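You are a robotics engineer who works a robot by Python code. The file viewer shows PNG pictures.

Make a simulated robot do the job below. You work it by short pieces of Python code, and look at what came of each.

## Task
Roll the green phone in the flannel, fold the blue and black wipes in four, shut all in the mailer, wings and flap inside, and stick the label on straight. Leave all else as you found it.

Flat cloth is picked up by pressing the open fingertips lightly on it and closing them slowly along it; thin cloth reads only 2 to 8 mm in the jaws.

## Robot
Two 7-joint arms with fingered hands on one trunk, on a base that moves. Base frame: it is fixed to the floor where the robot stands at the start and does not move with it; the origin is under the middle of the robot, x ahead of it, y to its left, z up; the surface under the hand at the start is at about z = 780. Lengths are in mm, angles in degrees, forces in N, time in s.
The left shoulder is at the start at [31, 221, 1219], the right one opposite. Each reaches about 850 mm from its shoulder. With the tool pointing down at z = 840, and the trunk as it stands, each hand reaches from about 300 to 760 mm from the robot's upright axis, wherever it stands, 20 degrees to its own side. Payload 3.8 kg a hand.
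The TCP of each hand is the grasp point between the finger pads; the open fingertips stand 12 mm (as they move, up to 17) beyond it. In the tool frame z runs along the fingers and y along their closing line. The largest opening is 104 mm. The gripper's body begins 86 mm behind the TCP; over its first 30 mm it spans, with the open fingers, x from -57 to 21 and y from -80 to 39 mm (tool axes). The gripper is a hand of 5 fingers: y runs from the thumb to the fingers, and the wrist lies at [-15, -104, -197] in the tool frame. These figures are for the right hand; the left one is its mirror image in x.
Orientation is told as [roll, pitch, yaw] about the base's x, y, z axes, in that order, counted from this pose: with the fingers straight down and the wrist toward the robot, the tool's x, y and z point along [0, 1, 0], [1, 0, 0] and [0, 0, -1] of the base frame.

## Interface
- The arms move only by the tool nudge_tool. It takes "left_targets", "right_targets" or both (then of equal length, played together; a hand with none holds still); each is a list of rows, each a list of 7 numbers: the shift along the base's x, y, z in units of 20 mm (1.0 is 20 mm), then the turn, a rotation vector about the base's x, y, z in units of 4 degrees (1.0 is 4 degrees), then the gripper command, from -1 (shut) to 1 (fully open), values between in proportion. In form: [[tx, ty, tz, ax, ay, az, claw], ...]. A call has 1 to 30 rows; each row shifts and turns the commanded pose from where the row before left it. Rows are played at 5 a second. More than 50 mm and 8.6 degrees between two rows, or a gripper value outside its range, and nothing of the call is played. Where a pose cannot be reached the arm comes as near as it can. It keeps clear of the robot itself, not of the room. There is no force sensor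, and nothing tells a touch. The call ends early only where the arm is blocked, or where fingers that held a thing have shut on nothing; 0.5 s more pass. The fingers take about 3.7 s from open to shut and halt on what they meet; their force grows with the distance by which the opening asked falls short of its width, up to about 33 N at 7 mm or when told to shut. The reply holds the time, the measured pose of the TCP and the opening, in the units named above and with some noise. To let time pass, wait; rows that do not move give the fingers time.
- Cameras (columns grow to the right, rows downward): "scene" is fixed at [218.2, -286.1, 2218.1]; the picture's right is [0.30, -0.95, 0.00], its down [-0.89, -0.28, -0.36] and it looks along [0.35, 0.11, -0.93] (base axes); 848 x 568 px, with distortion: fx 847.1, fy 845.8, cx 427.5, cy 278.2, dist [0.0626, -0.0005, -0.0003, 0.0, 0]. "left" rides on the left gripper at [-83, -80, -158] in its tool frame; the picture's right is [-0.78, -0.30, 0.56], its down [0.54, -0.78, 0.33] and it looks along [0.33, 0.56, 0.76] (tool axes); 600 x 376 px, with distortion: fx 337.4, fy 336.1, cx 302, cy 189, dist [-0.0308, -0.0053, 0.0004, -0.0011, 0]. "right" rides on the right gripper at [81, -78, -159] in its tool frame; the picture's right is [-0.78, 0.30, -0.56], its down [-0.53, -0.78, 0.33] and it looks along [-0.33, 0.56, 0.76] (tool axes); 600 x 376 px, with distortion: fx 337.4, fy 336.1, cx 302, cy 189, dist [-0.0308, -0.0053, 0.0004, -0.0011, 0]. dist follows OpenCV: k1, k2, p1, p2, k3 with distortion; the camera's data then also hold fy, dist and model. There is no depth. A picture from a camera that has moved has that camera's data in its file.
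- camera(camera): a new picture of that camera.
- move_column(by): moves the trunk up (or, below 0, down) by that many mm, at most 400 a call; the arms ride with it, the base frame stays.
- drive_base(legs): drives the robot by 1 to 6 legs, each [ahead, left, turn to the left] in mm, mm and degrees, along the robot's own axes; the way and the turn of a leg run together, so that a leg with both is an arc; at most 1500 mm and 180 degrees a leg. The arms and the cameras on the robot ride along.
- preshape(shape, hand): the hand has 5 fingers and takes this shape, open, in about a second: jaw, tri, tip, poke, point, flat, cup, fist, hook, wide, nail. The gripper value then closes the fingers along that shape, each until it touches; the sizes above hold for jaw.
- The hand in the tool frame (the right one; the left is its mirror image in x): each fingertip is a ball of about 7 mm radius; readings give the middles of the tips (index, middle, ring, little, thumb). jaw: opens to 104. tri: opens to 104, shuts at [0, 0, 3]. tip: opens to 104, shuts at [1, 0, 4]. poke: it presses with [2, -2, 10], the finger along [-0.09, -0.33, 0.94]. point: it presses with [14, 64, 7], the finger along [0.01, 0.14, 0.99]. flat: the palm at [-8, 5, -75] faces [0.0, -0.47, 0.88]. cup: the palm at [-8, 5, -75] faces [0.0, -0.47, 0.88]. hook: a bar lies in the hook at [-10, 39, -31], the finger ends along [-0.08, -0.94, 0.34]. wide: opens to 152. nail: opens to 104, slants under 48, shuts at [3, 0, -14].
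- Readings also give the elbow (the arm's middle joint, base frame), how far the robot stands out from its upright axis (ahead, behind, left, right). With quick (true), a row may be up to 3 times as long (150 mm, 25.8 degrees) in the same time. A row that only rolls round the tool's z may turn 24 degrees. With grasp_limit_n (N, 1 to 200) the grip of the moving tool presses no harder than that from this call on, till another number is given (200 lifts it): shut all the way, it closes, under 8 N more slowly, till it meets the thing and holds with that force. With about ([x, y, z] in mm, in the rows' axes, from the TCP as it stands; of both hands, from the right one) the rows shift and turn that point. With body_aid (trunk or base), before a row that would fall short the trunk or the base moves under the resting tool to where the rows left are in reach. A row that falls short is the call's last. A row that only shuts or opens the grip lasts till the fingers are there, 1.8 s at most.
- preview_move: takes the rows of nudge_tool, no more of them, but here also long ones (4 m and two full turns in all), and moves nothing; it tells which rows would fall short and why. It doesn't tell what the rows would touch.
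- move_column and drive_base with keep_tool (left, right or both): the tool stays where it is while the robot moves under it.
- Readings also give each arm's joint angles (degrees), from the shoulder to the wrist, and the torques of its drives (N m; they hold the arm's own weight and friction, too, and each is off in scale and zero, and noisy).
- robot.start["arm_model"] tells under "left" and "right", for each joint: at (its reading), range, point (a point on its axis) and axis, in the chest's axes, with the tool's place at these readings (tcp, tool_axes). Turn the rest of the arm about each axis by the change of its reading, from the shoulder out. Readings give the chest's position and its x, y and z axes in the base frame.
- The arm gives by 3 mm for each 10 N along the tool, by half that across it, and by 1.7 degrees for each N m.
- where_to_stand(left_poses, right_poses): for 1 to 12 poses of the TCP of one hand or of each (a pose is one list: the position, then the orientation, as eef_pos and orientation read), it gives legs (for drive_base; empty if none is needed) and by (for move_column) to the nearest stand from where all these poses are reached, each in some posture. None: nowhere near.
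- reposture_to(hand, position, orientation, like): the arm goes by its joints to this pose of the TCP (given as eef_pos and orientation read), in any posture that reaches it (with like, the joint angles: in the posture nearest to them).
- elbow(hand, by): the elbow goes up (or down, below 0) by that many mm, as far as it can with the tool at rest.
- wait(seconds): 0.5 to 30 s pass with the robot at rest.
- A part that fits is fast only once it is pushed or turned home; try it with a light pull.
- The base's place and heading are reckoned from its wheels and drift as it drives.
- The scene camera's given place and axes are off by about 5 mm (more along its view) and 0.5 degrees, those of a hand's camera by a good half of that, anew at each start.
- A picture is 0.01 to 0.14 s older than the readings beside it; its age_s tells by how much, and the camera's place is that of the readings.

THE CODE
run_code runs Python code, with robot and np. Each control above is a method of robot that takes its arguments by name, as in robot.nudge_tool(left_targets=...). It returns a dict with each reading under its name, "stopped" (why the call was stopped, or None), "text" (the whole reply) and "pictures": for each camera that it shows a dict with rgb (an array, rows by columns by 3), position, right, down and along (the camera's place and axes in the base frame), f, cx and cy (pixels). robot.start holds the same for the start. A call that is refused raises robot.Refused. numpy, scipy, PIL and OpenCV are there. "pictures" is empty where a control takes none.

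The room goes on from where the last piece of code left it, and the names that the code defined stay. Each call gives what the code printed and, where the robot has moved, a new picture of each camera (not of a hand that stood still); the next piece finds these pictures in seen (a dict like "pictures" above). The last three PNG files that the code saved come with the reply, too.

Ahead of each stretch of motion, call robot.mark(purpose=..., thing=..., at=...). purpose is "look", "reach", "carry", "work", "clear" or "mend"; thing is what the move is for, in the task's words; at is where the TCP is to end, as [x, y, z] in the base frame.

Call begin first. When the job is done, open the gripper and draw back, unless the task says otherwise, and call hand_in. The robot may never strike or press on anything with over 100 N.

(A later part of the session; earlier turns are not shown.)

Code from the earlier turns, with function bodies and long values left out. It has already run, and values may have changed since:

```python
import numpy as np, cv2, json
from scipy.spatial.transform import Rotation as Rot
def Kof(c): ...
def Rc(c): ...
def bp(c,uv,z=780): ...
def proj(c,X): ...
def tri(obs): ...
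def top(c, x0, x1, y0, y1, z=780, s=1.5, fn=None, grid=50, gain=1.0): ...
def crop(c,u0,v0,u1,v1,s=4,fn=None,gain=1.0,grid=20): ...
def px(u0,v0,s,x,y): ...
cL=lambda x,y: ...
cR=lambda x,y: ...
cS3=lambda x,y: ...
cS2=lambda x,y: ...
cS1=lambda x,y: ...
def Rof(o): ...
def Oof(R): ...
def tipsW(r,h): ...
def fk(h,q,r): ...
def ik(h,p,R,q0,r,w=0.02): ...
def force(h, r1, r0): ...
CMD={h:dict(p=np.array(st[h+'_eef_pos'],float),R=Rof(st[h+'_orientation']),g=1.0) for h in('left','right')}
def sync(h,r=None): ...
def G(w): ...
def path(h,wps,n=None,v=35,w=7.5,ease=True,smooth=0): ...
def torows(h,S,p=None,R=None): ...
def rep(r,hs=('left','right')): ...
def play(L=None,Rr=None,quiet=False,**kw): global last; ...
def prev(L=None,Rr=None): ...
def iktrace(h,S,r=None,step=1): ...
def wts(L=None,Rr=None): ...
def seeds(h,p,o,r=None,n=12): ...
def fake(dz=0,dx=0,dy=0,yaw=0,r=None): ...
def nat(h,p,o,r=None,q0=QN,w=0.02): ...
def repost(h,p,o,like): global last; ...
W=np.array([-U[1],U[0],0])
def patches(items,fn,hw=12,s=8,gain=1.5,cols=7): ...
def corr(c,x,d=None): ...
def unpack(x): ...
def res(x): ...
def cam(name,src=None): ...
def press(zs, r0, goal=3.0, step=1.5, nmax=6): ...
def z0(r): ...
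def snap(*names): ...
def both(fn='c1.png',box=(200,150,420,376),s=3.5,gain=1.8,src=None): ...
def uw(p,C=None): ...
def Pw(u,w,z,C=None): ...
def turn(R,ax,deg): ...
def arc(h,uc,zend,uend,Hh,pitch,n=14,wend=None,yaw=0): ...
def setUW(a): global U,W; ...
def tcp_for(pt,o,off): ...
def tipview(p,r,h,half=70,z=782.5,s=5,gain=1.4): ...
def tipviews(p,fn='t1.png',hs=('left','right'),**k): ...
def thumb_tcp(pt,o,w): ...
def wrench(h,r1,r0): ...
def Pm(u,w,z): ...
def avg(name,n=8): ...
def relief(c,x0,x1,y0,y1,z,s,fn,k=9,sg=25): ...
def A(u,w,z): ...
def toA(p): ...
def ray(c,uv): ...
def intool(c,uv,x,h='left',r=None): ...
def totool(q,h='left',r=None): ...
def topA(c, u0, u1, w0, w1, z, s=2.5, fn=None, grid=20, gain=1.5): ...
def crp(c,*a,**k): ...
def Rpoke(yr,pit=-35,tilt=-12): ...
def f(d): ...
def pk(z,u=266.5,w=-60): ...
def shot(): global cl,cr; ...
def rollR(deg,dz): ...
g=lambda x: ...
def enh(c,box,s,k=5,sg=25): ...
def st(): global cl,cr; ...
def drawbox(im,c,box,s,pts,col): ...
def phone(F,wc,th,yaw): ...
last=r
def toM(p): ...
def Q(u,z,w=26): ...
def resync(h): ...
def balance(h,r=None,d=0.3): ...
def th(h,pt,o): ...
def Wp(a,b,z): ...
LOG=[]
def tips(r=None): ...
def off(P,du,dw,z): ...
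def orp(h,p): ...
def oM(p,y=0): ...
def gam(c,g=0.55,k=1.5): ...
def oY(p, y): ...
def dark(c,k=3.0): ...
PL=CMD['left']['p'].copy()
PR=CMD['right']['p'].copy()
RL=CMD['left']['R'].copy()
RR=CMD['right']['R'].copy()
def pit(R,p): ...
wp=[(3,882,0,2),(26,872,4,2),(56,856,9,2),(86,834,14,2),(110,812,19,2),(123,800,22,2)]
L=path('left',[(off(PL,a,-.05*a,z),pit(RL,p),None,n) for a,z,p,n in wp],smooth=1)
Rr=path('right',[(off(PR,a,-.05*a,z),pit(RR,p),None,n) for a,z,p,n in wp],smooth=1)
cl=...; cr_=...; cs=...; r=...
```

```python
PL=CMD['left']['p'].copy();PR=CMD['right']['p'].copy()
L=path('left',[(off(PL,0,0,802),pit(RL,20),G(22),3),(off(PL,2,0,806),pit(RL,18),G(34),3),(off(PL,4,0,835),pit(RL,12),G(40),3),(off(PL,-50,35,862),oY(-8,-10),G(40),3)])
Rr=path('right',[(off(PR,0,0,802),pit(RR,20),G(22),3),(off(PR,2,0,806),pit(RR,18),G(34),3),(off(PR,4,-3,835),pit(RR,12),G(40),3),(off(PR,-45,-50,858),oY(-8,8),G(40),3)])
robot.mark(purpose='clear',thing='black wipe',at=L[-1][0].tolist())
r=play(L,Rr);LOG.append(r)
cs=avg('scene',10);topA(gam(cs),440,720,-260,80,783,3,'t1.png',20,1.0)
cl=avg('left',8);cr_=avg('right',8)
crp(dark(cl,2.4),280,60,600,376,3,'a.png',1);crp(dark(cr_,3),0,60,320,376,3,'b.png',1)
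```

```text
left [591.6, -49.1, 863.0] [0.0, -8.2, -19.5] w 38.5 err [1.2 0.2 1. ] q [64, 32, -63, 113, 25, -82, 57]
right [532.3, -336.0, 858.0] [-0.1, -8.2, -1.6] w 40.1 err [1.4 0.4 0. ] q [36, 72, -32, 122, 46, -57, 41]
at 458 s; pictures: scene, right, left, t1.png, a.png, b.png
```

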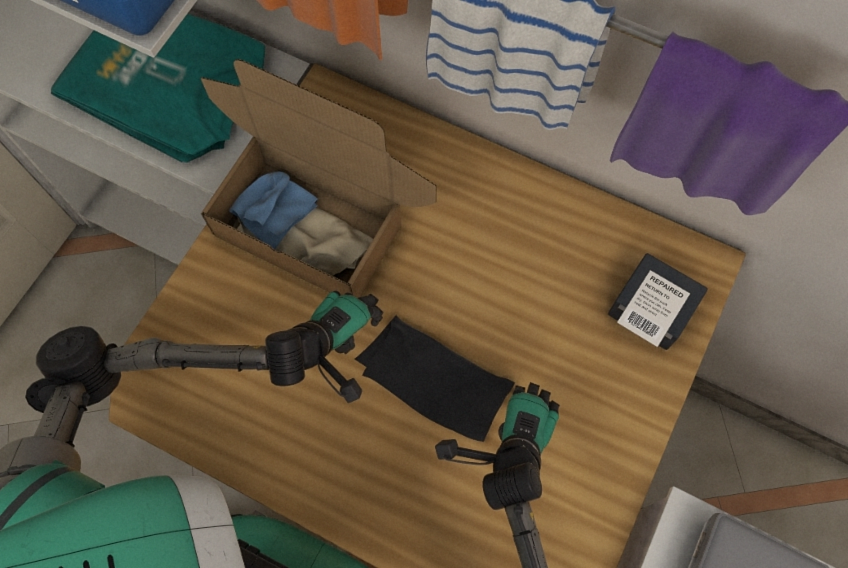

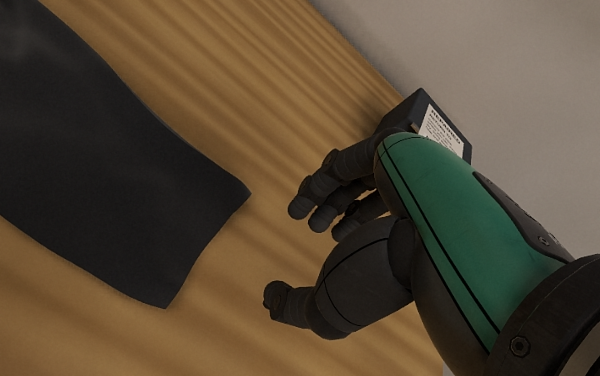

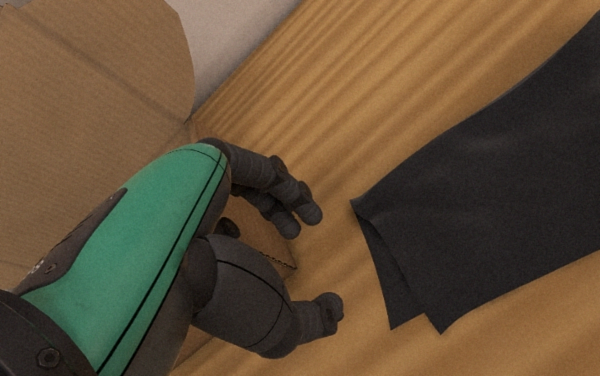

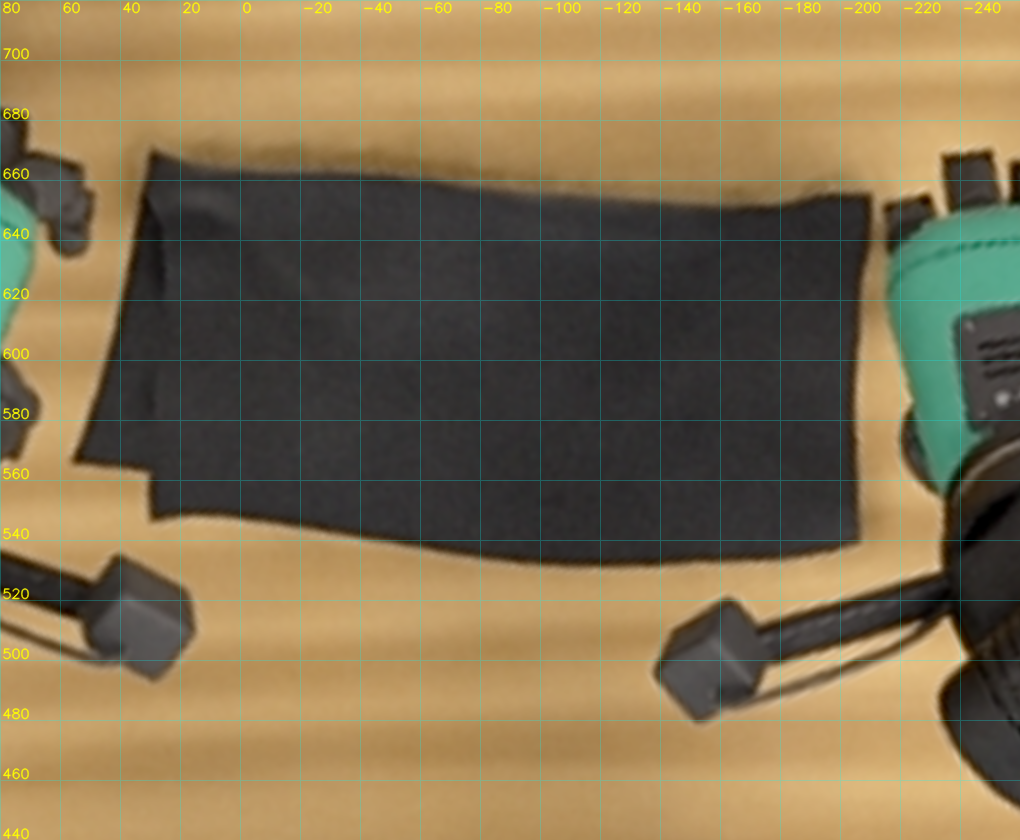

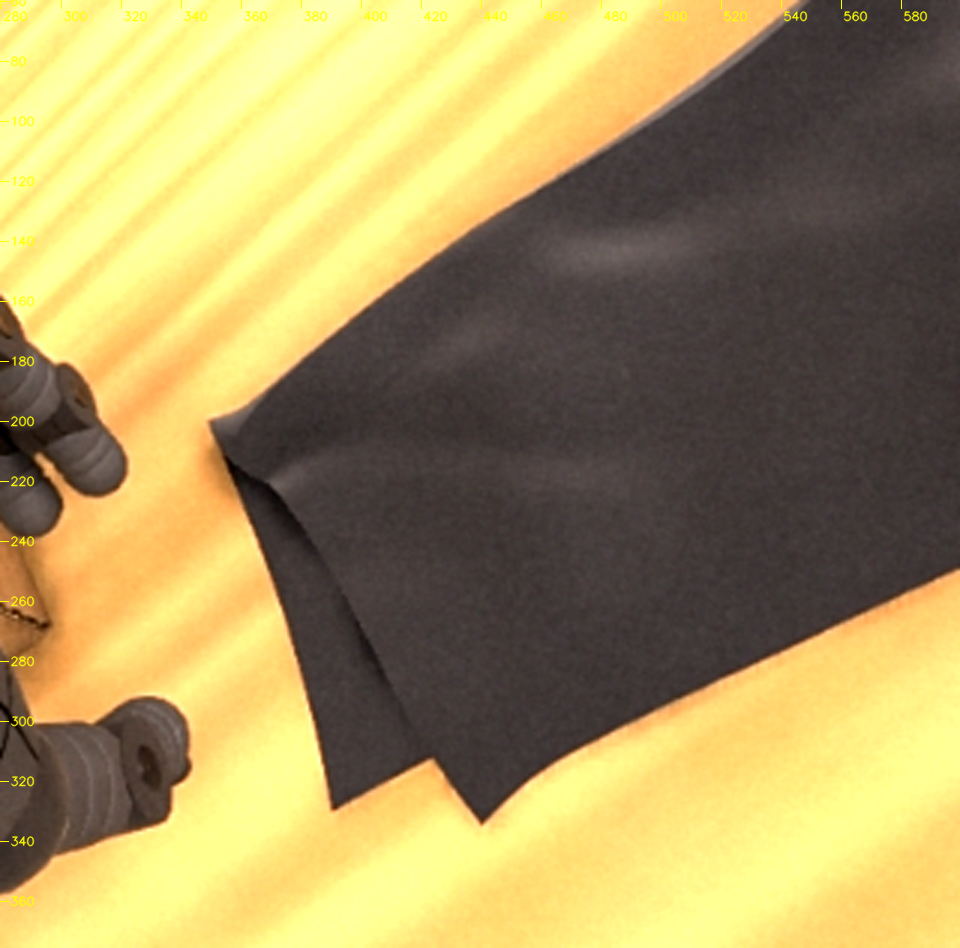

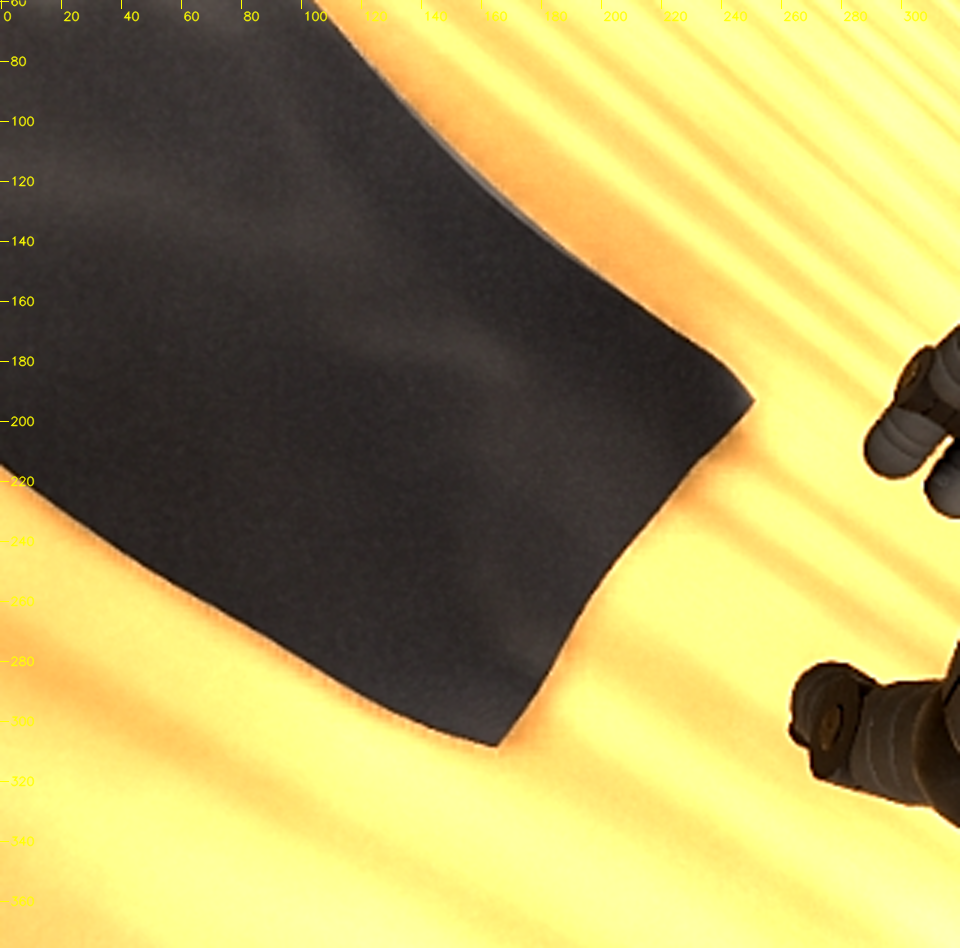

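```python
oL=oY(-20,-12);tL=np.array(last['left_fingertips'][4])
pL=tcp_for(A(554,20,799),oL,tL)
robot.mark(purpose='work',thing='black wipe',at=tcp_for(A(561,44,789),oL,tL).tolist())
r0=play(path('left',[(pL+[0,0,14],oL,None,3),(pL,None,None,2)],smooth=1));r0['left_z0']=pL[2]
r=press({'left':pL[2]-9.5},r0,goal=2.5,step=1.3,nmax=4);tips()
r=play(path('left',[(CMD['left']['p']+A(1,12,0),None,None,2),(CMD['left']['p']+A(7,25,0),None,None,3)]))
cs=avg('scene',10);topA(gam(cs),440,720,-260,80,783,3,'t1.png',20,1.0)
cl=avg('left',8);cr_=avg('right',8)
crp(dark(cl,2.4),240,100,560,376,3,'a.png',1);crp(dark(cr_,3),0,60,320,376,3,'b.png',1)
```

```text
left [574.6, -84.1, 812.1] [0.1, -20.1, -21.8] w 38.5 err [ 1.7 -0.6  0.4] q [57, 31, -72, 114, 2, -72, 67]
left 802.1519844282988 e -0.5 F [-1.1  1.9  0.8]
left 800.8519844282988 e 0.5 F [-1.6  2.4  3.1]
left w38.7 z801.8 o[0.0, -20.1, -21.8] i[26.8  4. ] m[27.   4.6] t[-28.2   3.2] zW i807.3 m806.8 t789.1
right w40.1 z858.2 o[-0.1, -8.2, -1.6] i[26.6  3.7] m[27.2  4.3] t[-27.7   2.4] zW i858.3 m857.8 t851.9
left [585.4, -60.6, 801.3] [0.0, -20.0, -21.8] w 40.1 err [ 1.4 -0.6  0.4] q [56, 35, -71, 114, 3, -68, 66]
at 463 s; pictures: scene, left, t1.png, a.png, b.png
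```

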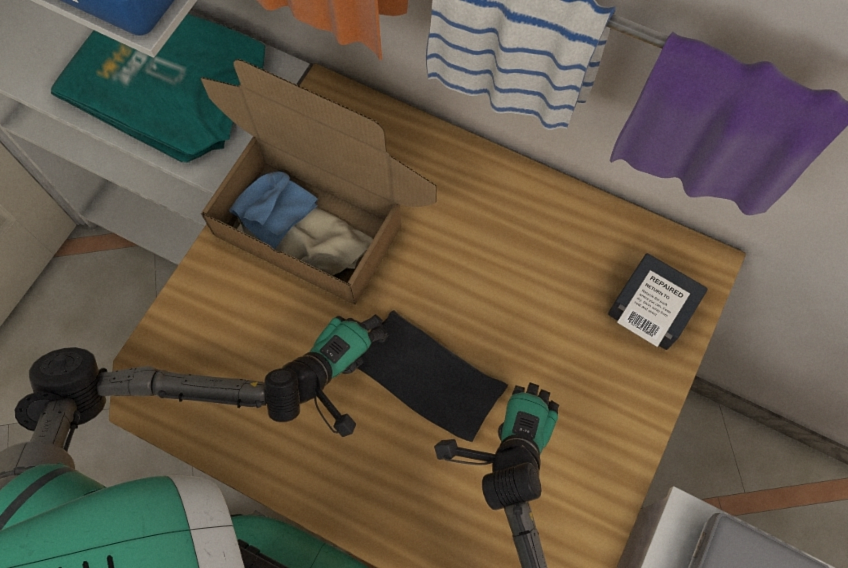

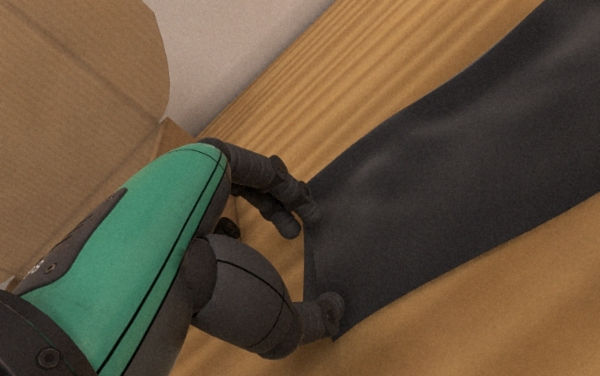

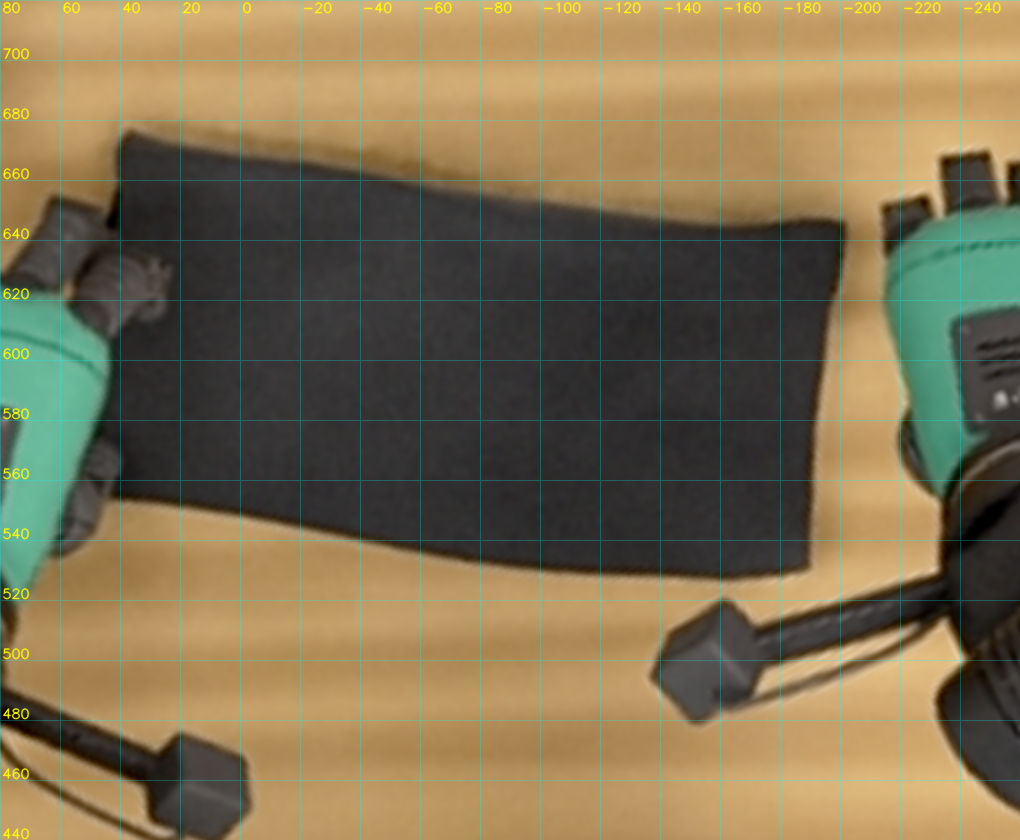

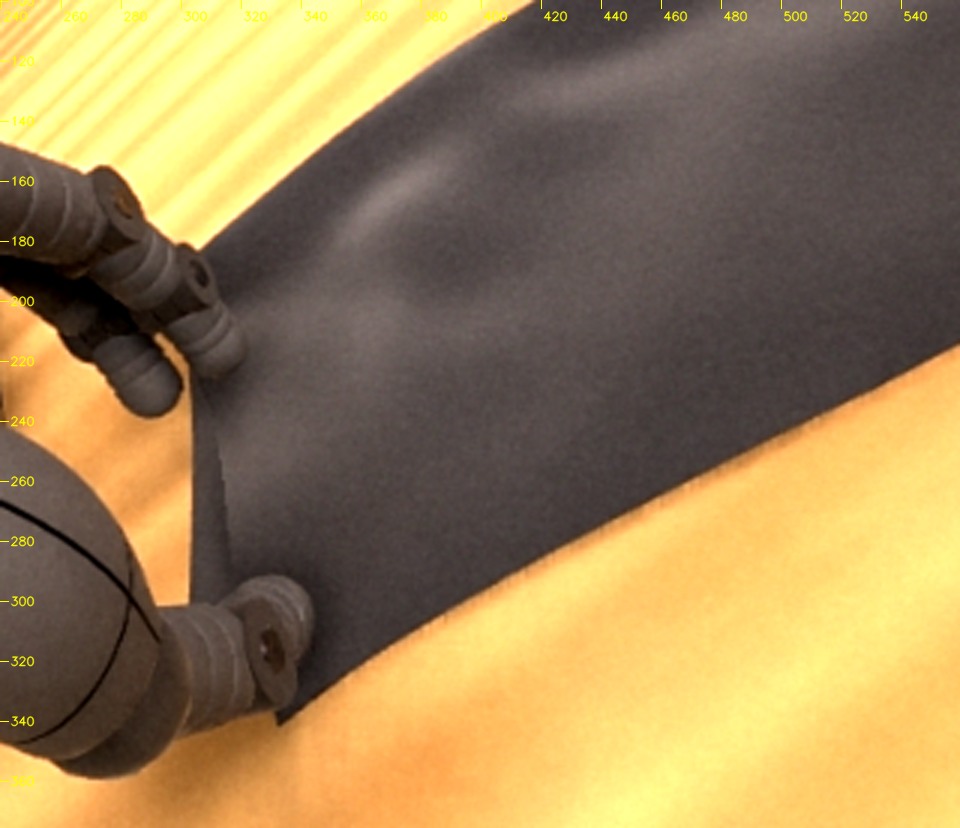

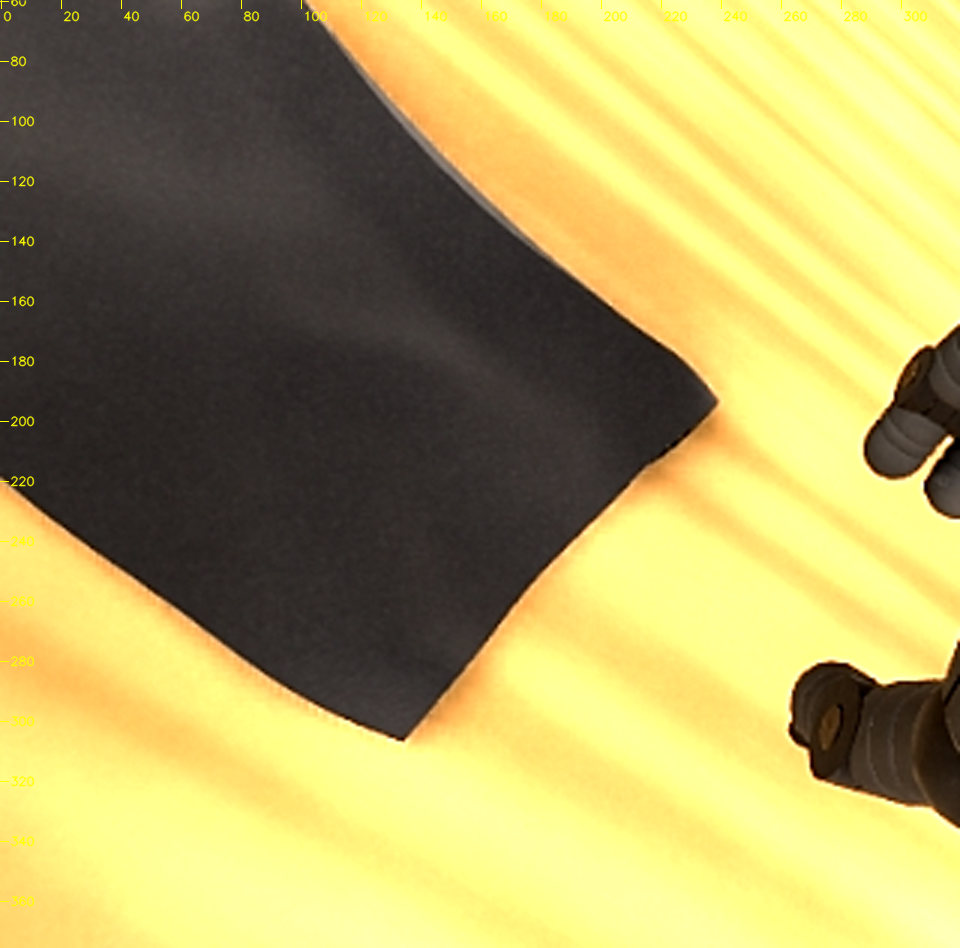

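```python
L=path('left',[(CMD['left']['p']+A(3,11,0),None,None,3)])
r=play(L,quiet=True)
o2=oY(0,-97)
L=path('left',[(CMD['left']['p']+[0,0,22],None,None,1),(A(590,0,848),oY(-8,-45),G(60),5),(A(598,-68,828),o2,G(80),8)],smooth=1)
Rr=path('right',[(A(560,-300,885),oY(0,10),None,5)],smooth=1)
r=prev(L,Rr)
if 'every row' in r['text']:
    robot.mark(purpose='reach',thing='black wipe',at=A(598,-68,790).tolist())
    r0=play(L,Rr)
    cs=avg('scene',10);topA(gam(cs),440,720,-240,100,783,3,'t1.png',20,1.0)
    cl=avg('left',6);topA(dark(cl,2.2),440,720,-240,100,783,3,'t2.png',20,1.0)
```

```text
every row is in reach
left fingertips at the last pose, as now bent (base frame): [[563.0, -191.0, 824.0], [581.0, -197.0, 824.0], [606.0, -169.0, 884.0], [618.0, -171.0, 890.0], [588.0, -141.0, 824.0]]
right fingertips at the last pose, as now bent (base frame): [[530.0, -383.0, 881.0], [530.0, -400.0, 881.0], [531.0, -417.0, 884.0], [532.0, -432.0, 897.0], [475.0, -389.0, 882.0]]
left [580.0, -168.6, 828.3] [-0.2, 0.0, -106.9] w 83.7 err [ 2.  -0.8  0.3] q [81, 8, -72, 61, 95, -70, -53]
right [502.9, -389.0, 885.0] [-0.2, -0.2, 0.5] w 40.1 err [1.5 1.1 0. ] q [38, 82, -28, 119, 67, -59, 27]
at 467 s; pictures: scene, right, left, t1.png, t2.png
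```

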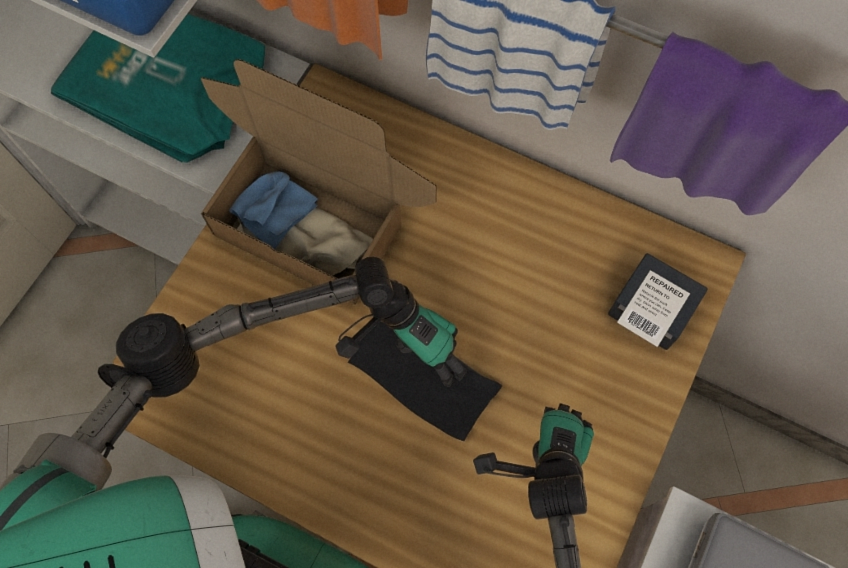

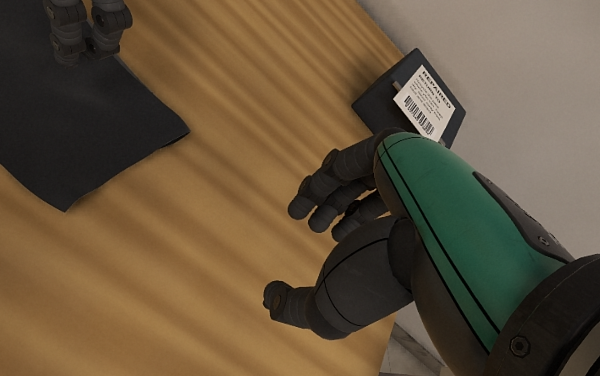

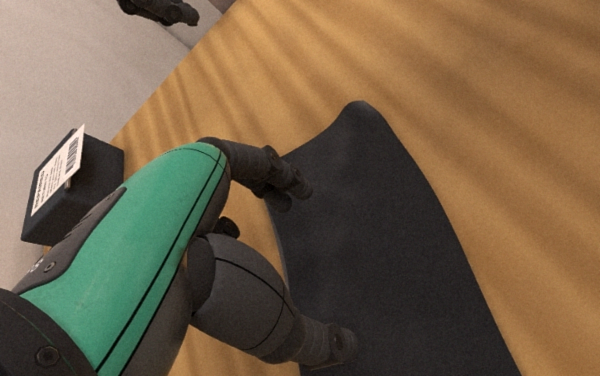

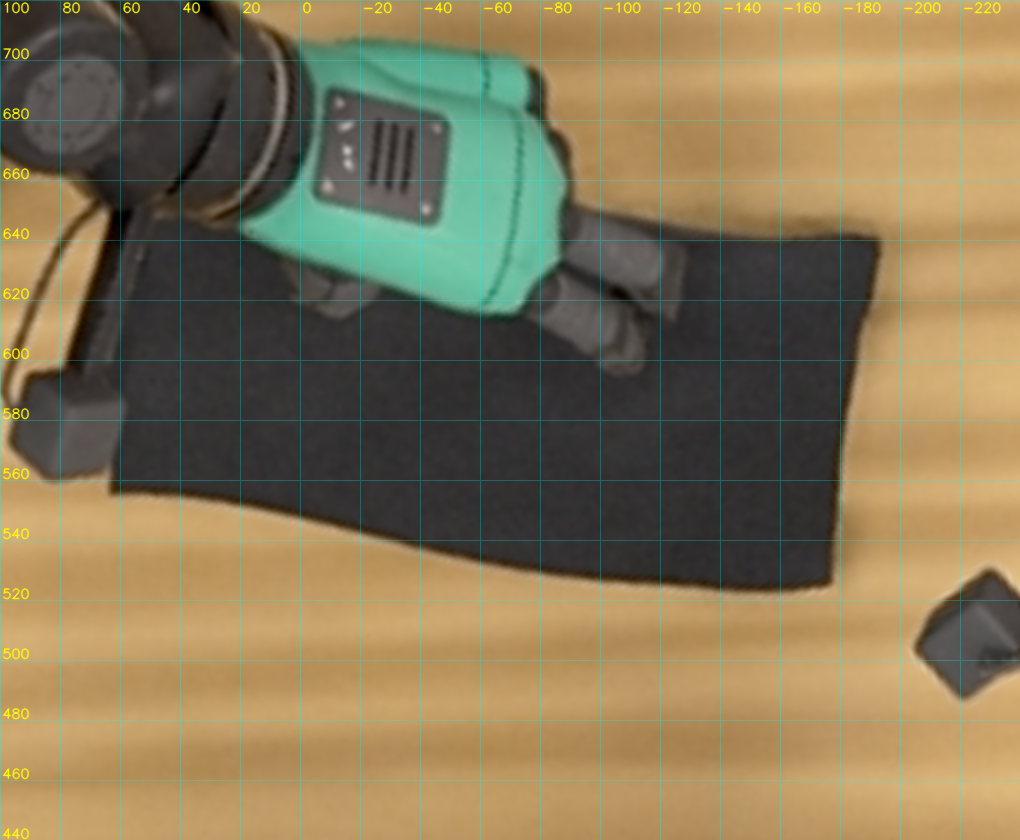

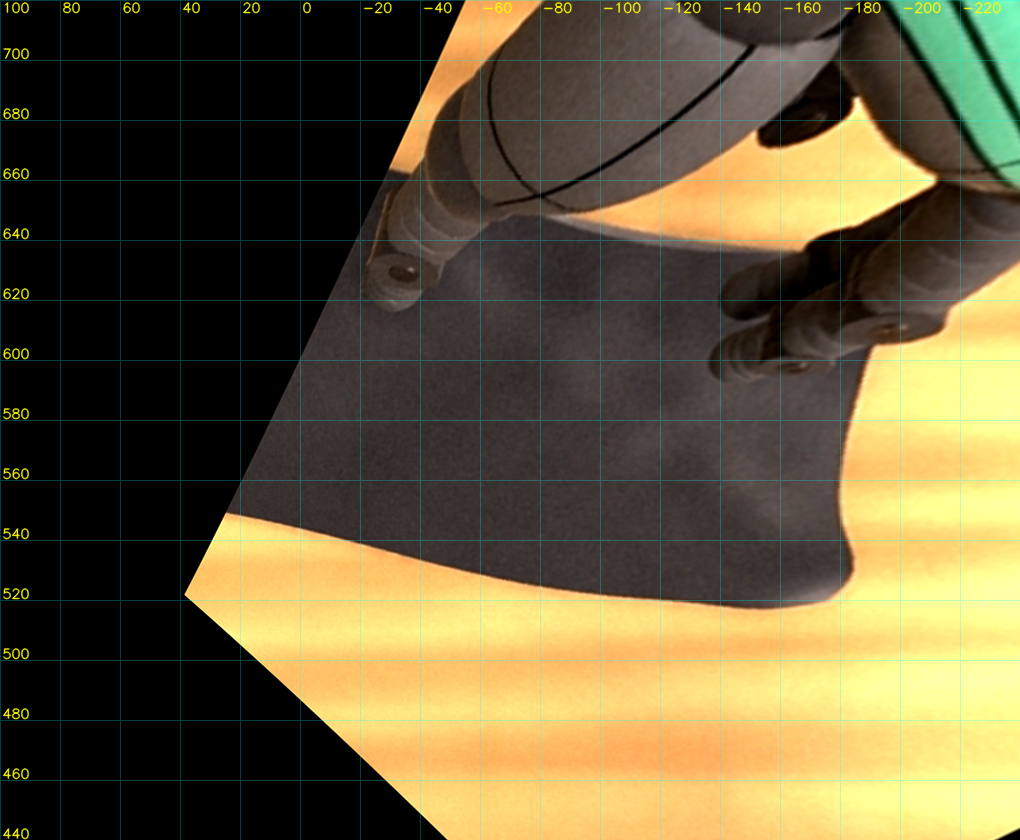

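```python
p=A(593,-64.5,799)
r0=play(path('left',[(p+[0,0,8],oY(-0.4,-97.5),None,2),(p,None,None,1)]));r0['left_z0']=799
r=press({'left':790.5},r0,goal=5.5,step=1.3,nmax=5);tips()
robot.mark(purpose='work',thing='black wipe',at=CMD['left']['p'].tolist())
r=play(path('left',[(None,None,G(52),8),(None,None,None,1)]));LOG.append(r)
print(force('left',r,r0).round(1));tips()
cs=avg('scene',10);topA(gam(cs),440,720,-240,100,783,3,'t1.png',20,1.0)
cl=avg('left',8);crp(dark(cl,2.4),200,60,520,376,3,'a.png',1)
cr_=avg('right',8);crp(dark(cr_,3),0,0,240,240,3.5,'b.png',1)
```

```text
left [575.8, -163.9, 799.0] [0.2, -0.4, -107.3] w 83.7 err [ 2.1 -0.4  0. ] q [78, 9, -72, 62, 94, -67, -56]
left 790.5 e 0.8 F [ 0.6 -0.7  1.5]
left 789.2 e 0.3 F [0.1 0.1 2.1]
left 787.9000000000001 e 1.8 F [0.4 0.  4.7]
left w39.0 z789.7 o[0.2, -0.5, -107.2] i[25.7  4.1] m[25.4  3.8] t[-26.4   2.8] zW i785.8 m786.2 t786.7
right w40.1 z885.5 o[-0.2, -0.2, 0.5] i[26.6  3.7] m[27.2  4.3] t[-27.7   2.4] zW i881.9 m881.3 t883.0
left [575.9, -163.4, 789.9] [0.2, -0.3, -107.3] w 47.2 err [2.2 0.1 2. ] q [77, 9, -72, 61, 93, -67, -56]
[ 1.3 -0.6  4.7]
left w47.2 z789.9 o[0.2, -0.3, -107.3] i[29.8  4.2] m[29.8  4.4] t[-30.1   3.4] zW i785.8 m785.7 t786.3
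right w40.1 z885.5 o[-0.2, -0.2, 0.5] i[26.6  3.7] m[27.2  4.3] t[-27.7   2.4] zW i881.9 m881.3 t883.0
at 477 s; pictures: scene, left, t1.png, a.png, b.png
```

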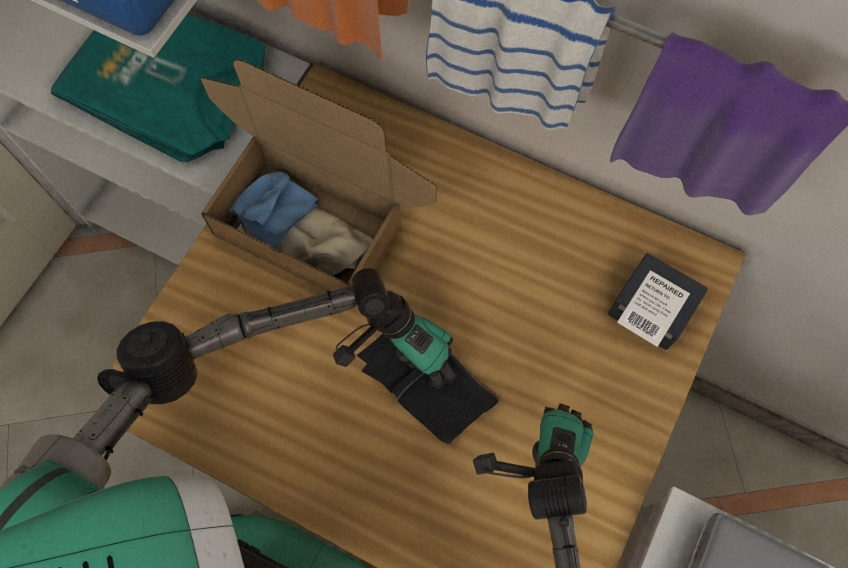

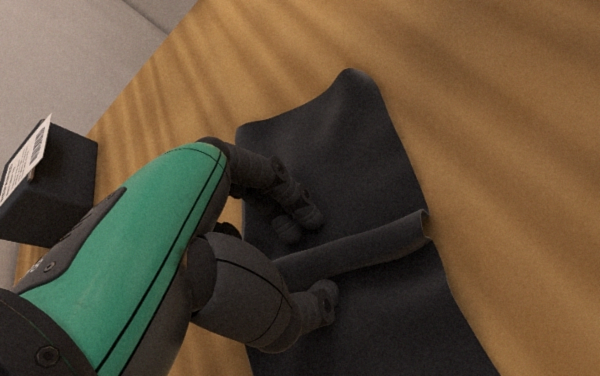

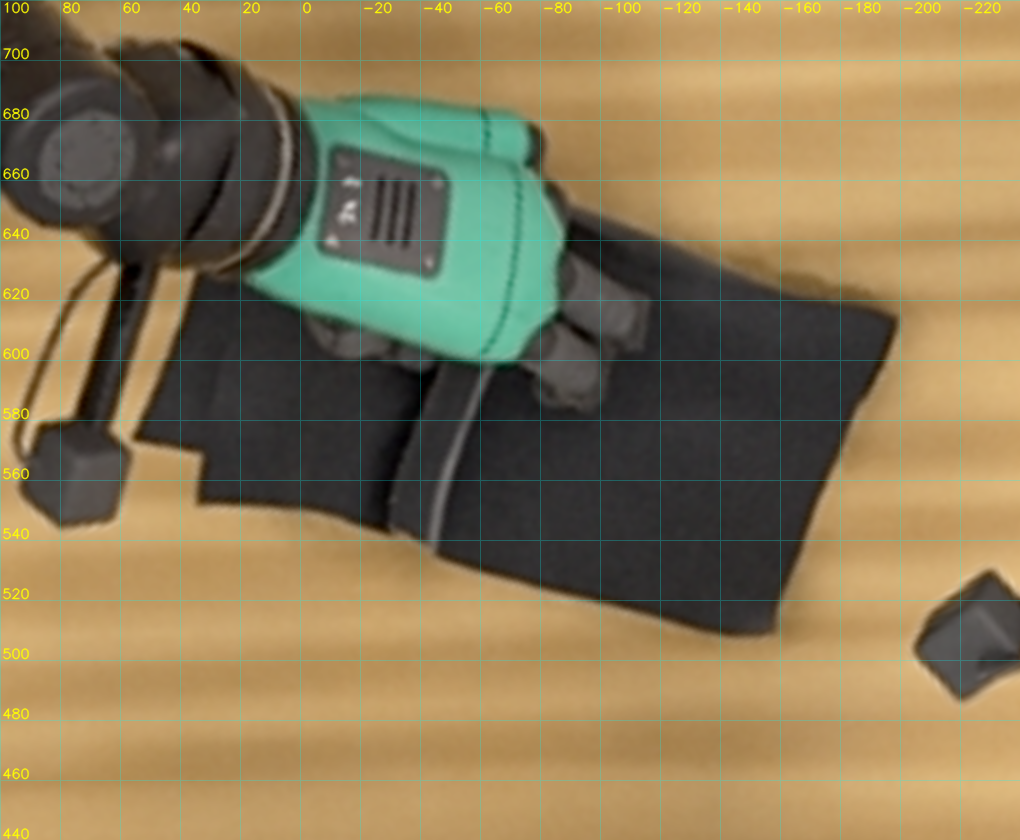

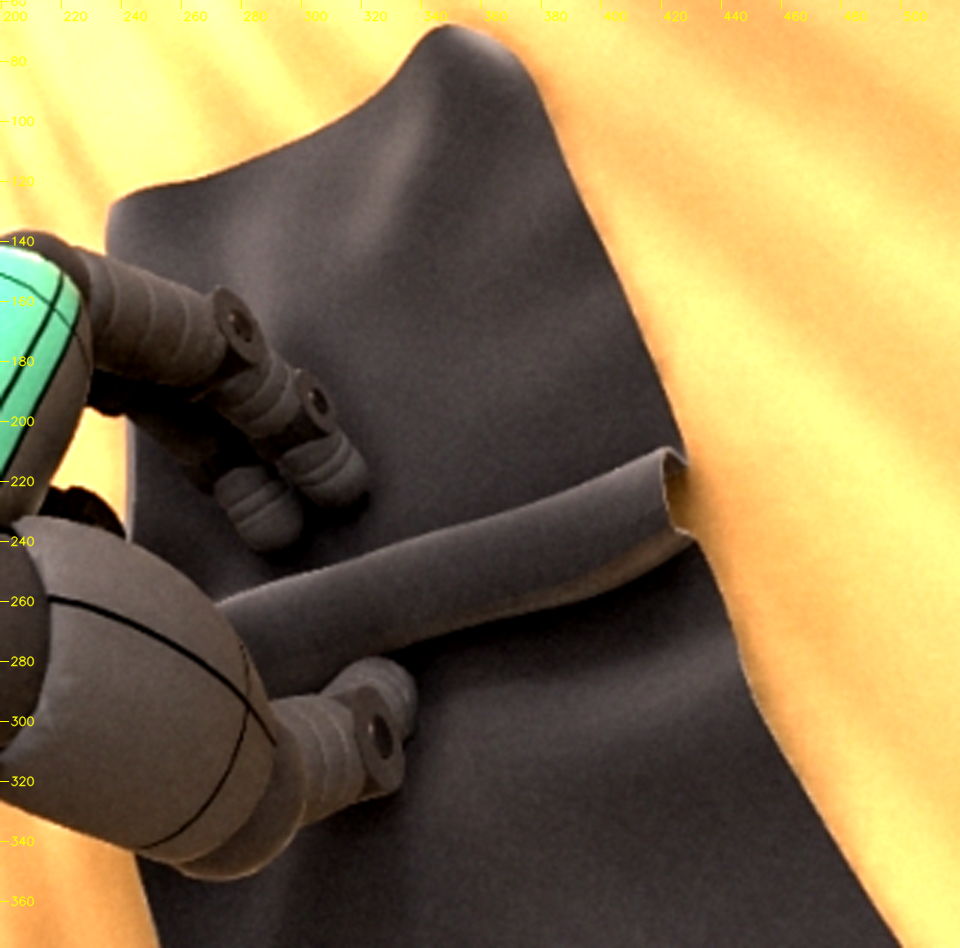

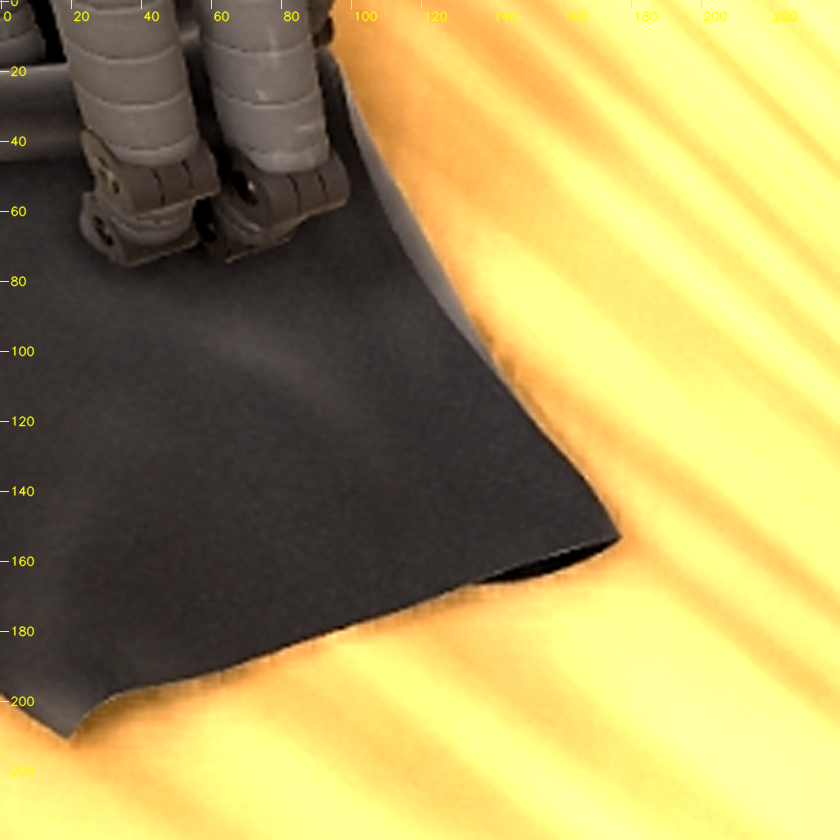

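```python
p=A(599.5,-77.5,803)
robot.mark(purpose='mend',thing='black wipe',at=[*p[:2],789])
r0=play(path('left',[([*CMD['left']['p'][:2],803],None,None,2),(p,oY(-0.2,-102),G(80),7),(None,None,None,1)]));r0['left_z0']=803
cs=avg('scene',10);topA(gam(cs),440,720,-240,100,783,3,'t1.png',20,1.0)
cl=avg('left',8);crp(dark(cl,2.4),200,60,520,376,3,'a.png',1)
print(toA(tipsW(r0,'left')[4]),toA(tipsW(r0,'left')[:2].mean(0)))
```

```text
left [580.4, -178.2, 802.7] [-0.1, -0.5, -111.6] w 79.1 err [ 2.5 -0.8 -0.3] q [79, 3, -71, 53, 95, -71, -62]
[611.4 -31.9 799.1] [ 592.1 -123.4  799.9]
at 480 s; pictures: scene, left, t1.png, a.png
```

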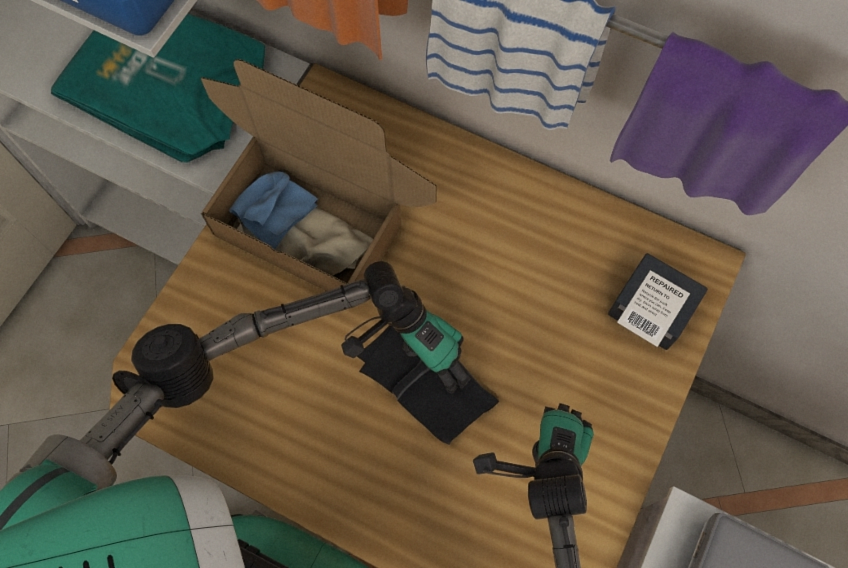

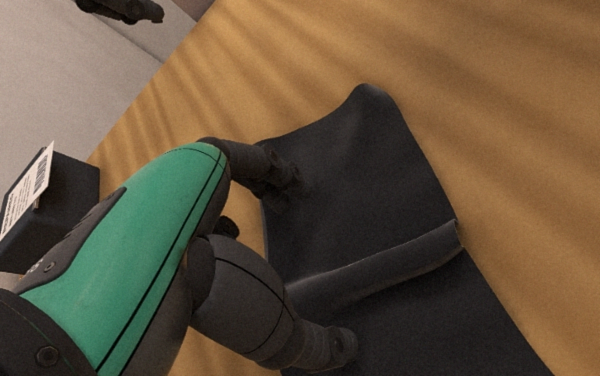

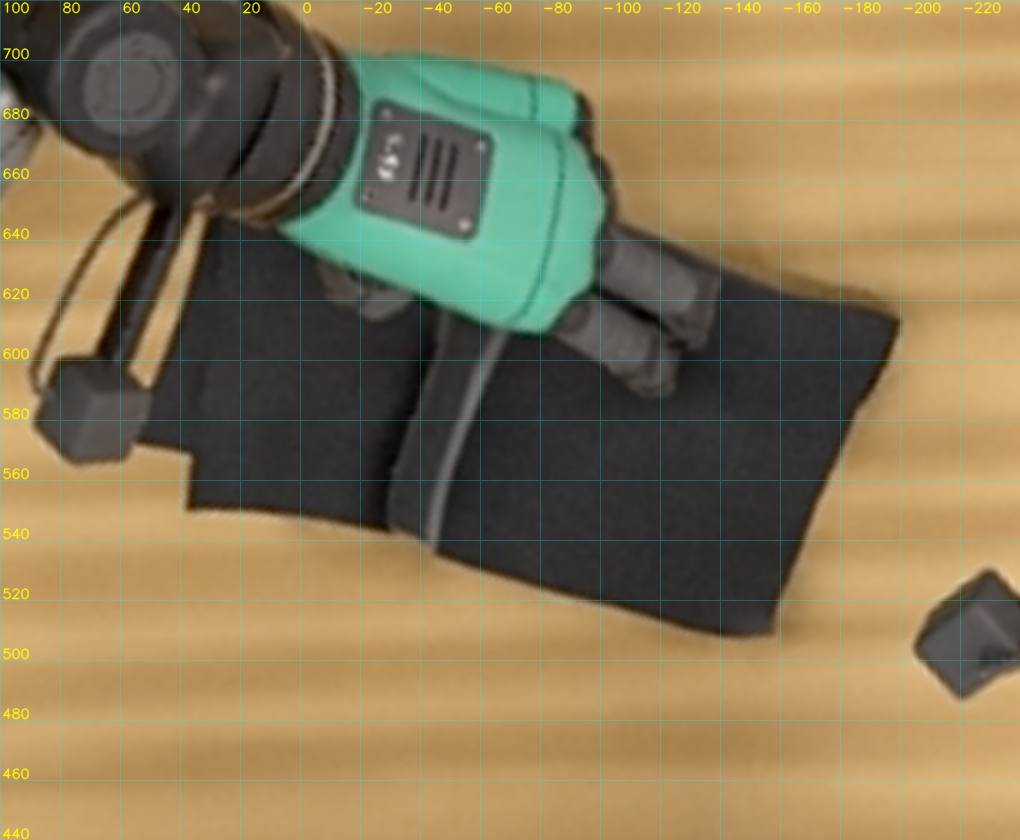

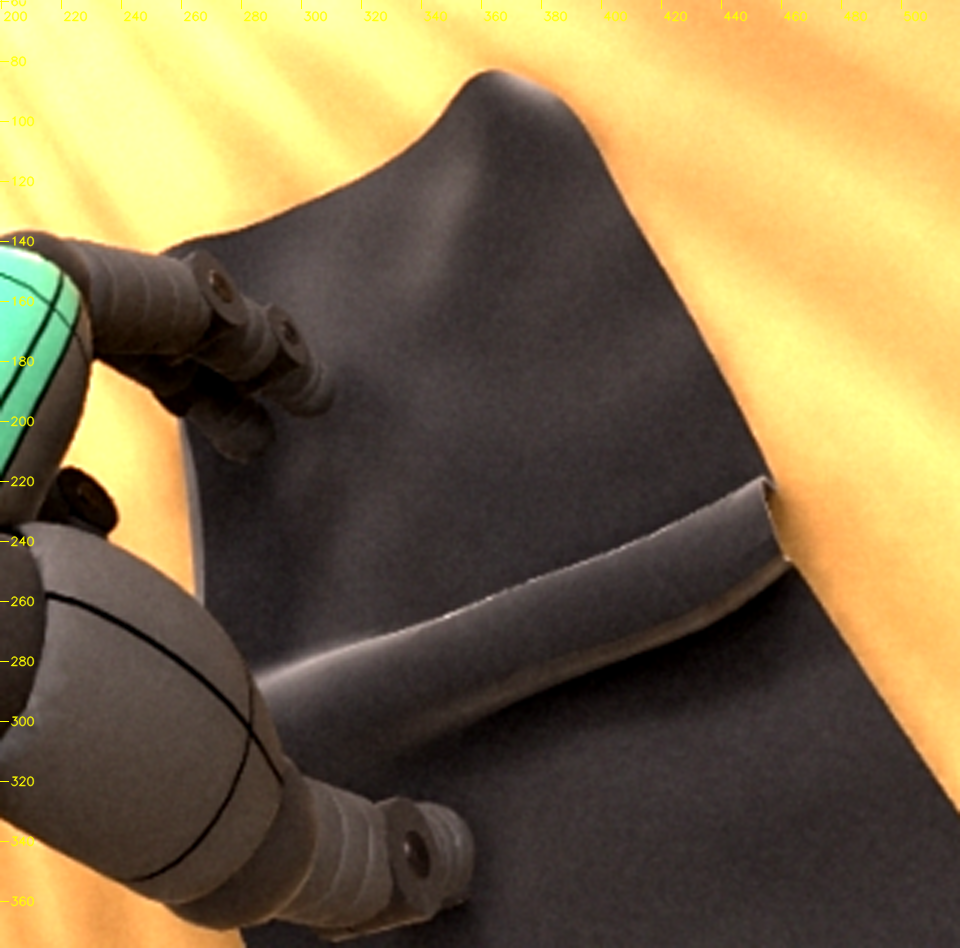

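```python
robot.mark(purpose='work',thing='black wipe',at=[*p[:2],788])
r=play(path('left',[([*p[:2],792],None,None,1),([*p[:2],787.8],None,None,2)]));tips();print(force('left',r,r0).round(1))
if r['left_gripper_width']>65:
    r=play(path('left',[(None,None,G(54),7),(None,None,None,1)]));LOG.append(r)
print(force('left',r,r0).round(1));tips()
cs=avg('scene',10);topA(gam(cs),440,720,-240,100,783,3,'t1.png',20,1.0)
cl=avg('left',8);crp(dark(cl,2.4),200,60,520,376,3,'a.png',1)
cr_=avg('right',8);crp(dark(cr_,3),0,0,240,240,3.5,'b.png',1)
```

```text
left [580.2, -178.0, 788.9] [-0.1, -0.6, -111.6] w 79.2 err [ 2.3 -0.6  1.1] q [78, 3, -71, 51, 95, -70, -64]
left w79.2 z788.9 o[-0.1, -0.6, -111.6] i[47.1  3.3] m[46.1  3.2] t[-46.9   3.2] zW i786.1 m786.2 t785.2
right w40.1 z885.4 o[-0.2, -0.2, 0.5] i[26.6  3.7] m[27.2  4.3] t[-27.7   2.4] zW i881.8 m881.2 t882.9
[ 0.9 -0.7  4. ]
left [579.9, -177.9, 789.0] [0.0, -0.3, -111.6] w 41.9 err [ 2.  -0.5  1.2] q [78, 3, -71, 51, 95, -70, -64]
[-0.4  0.9  5.5]
left w41.9 z789.0 o[0.0, -0.3, -111.6] i[29.5  3.6] m[26.7  2. ] t[-19.9   3. ] zW i785.6 m787.1 t785.9
right w40.1 z885.5 o[-0.2, -0.2, 0.5] i[26.6  3.7] m[27.2  4.3] t[-27.7   2.4] zW i881.9 m881.3 t883.0
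at 486 s; pictures: scene, left, t1.png, a.png, b.png
```

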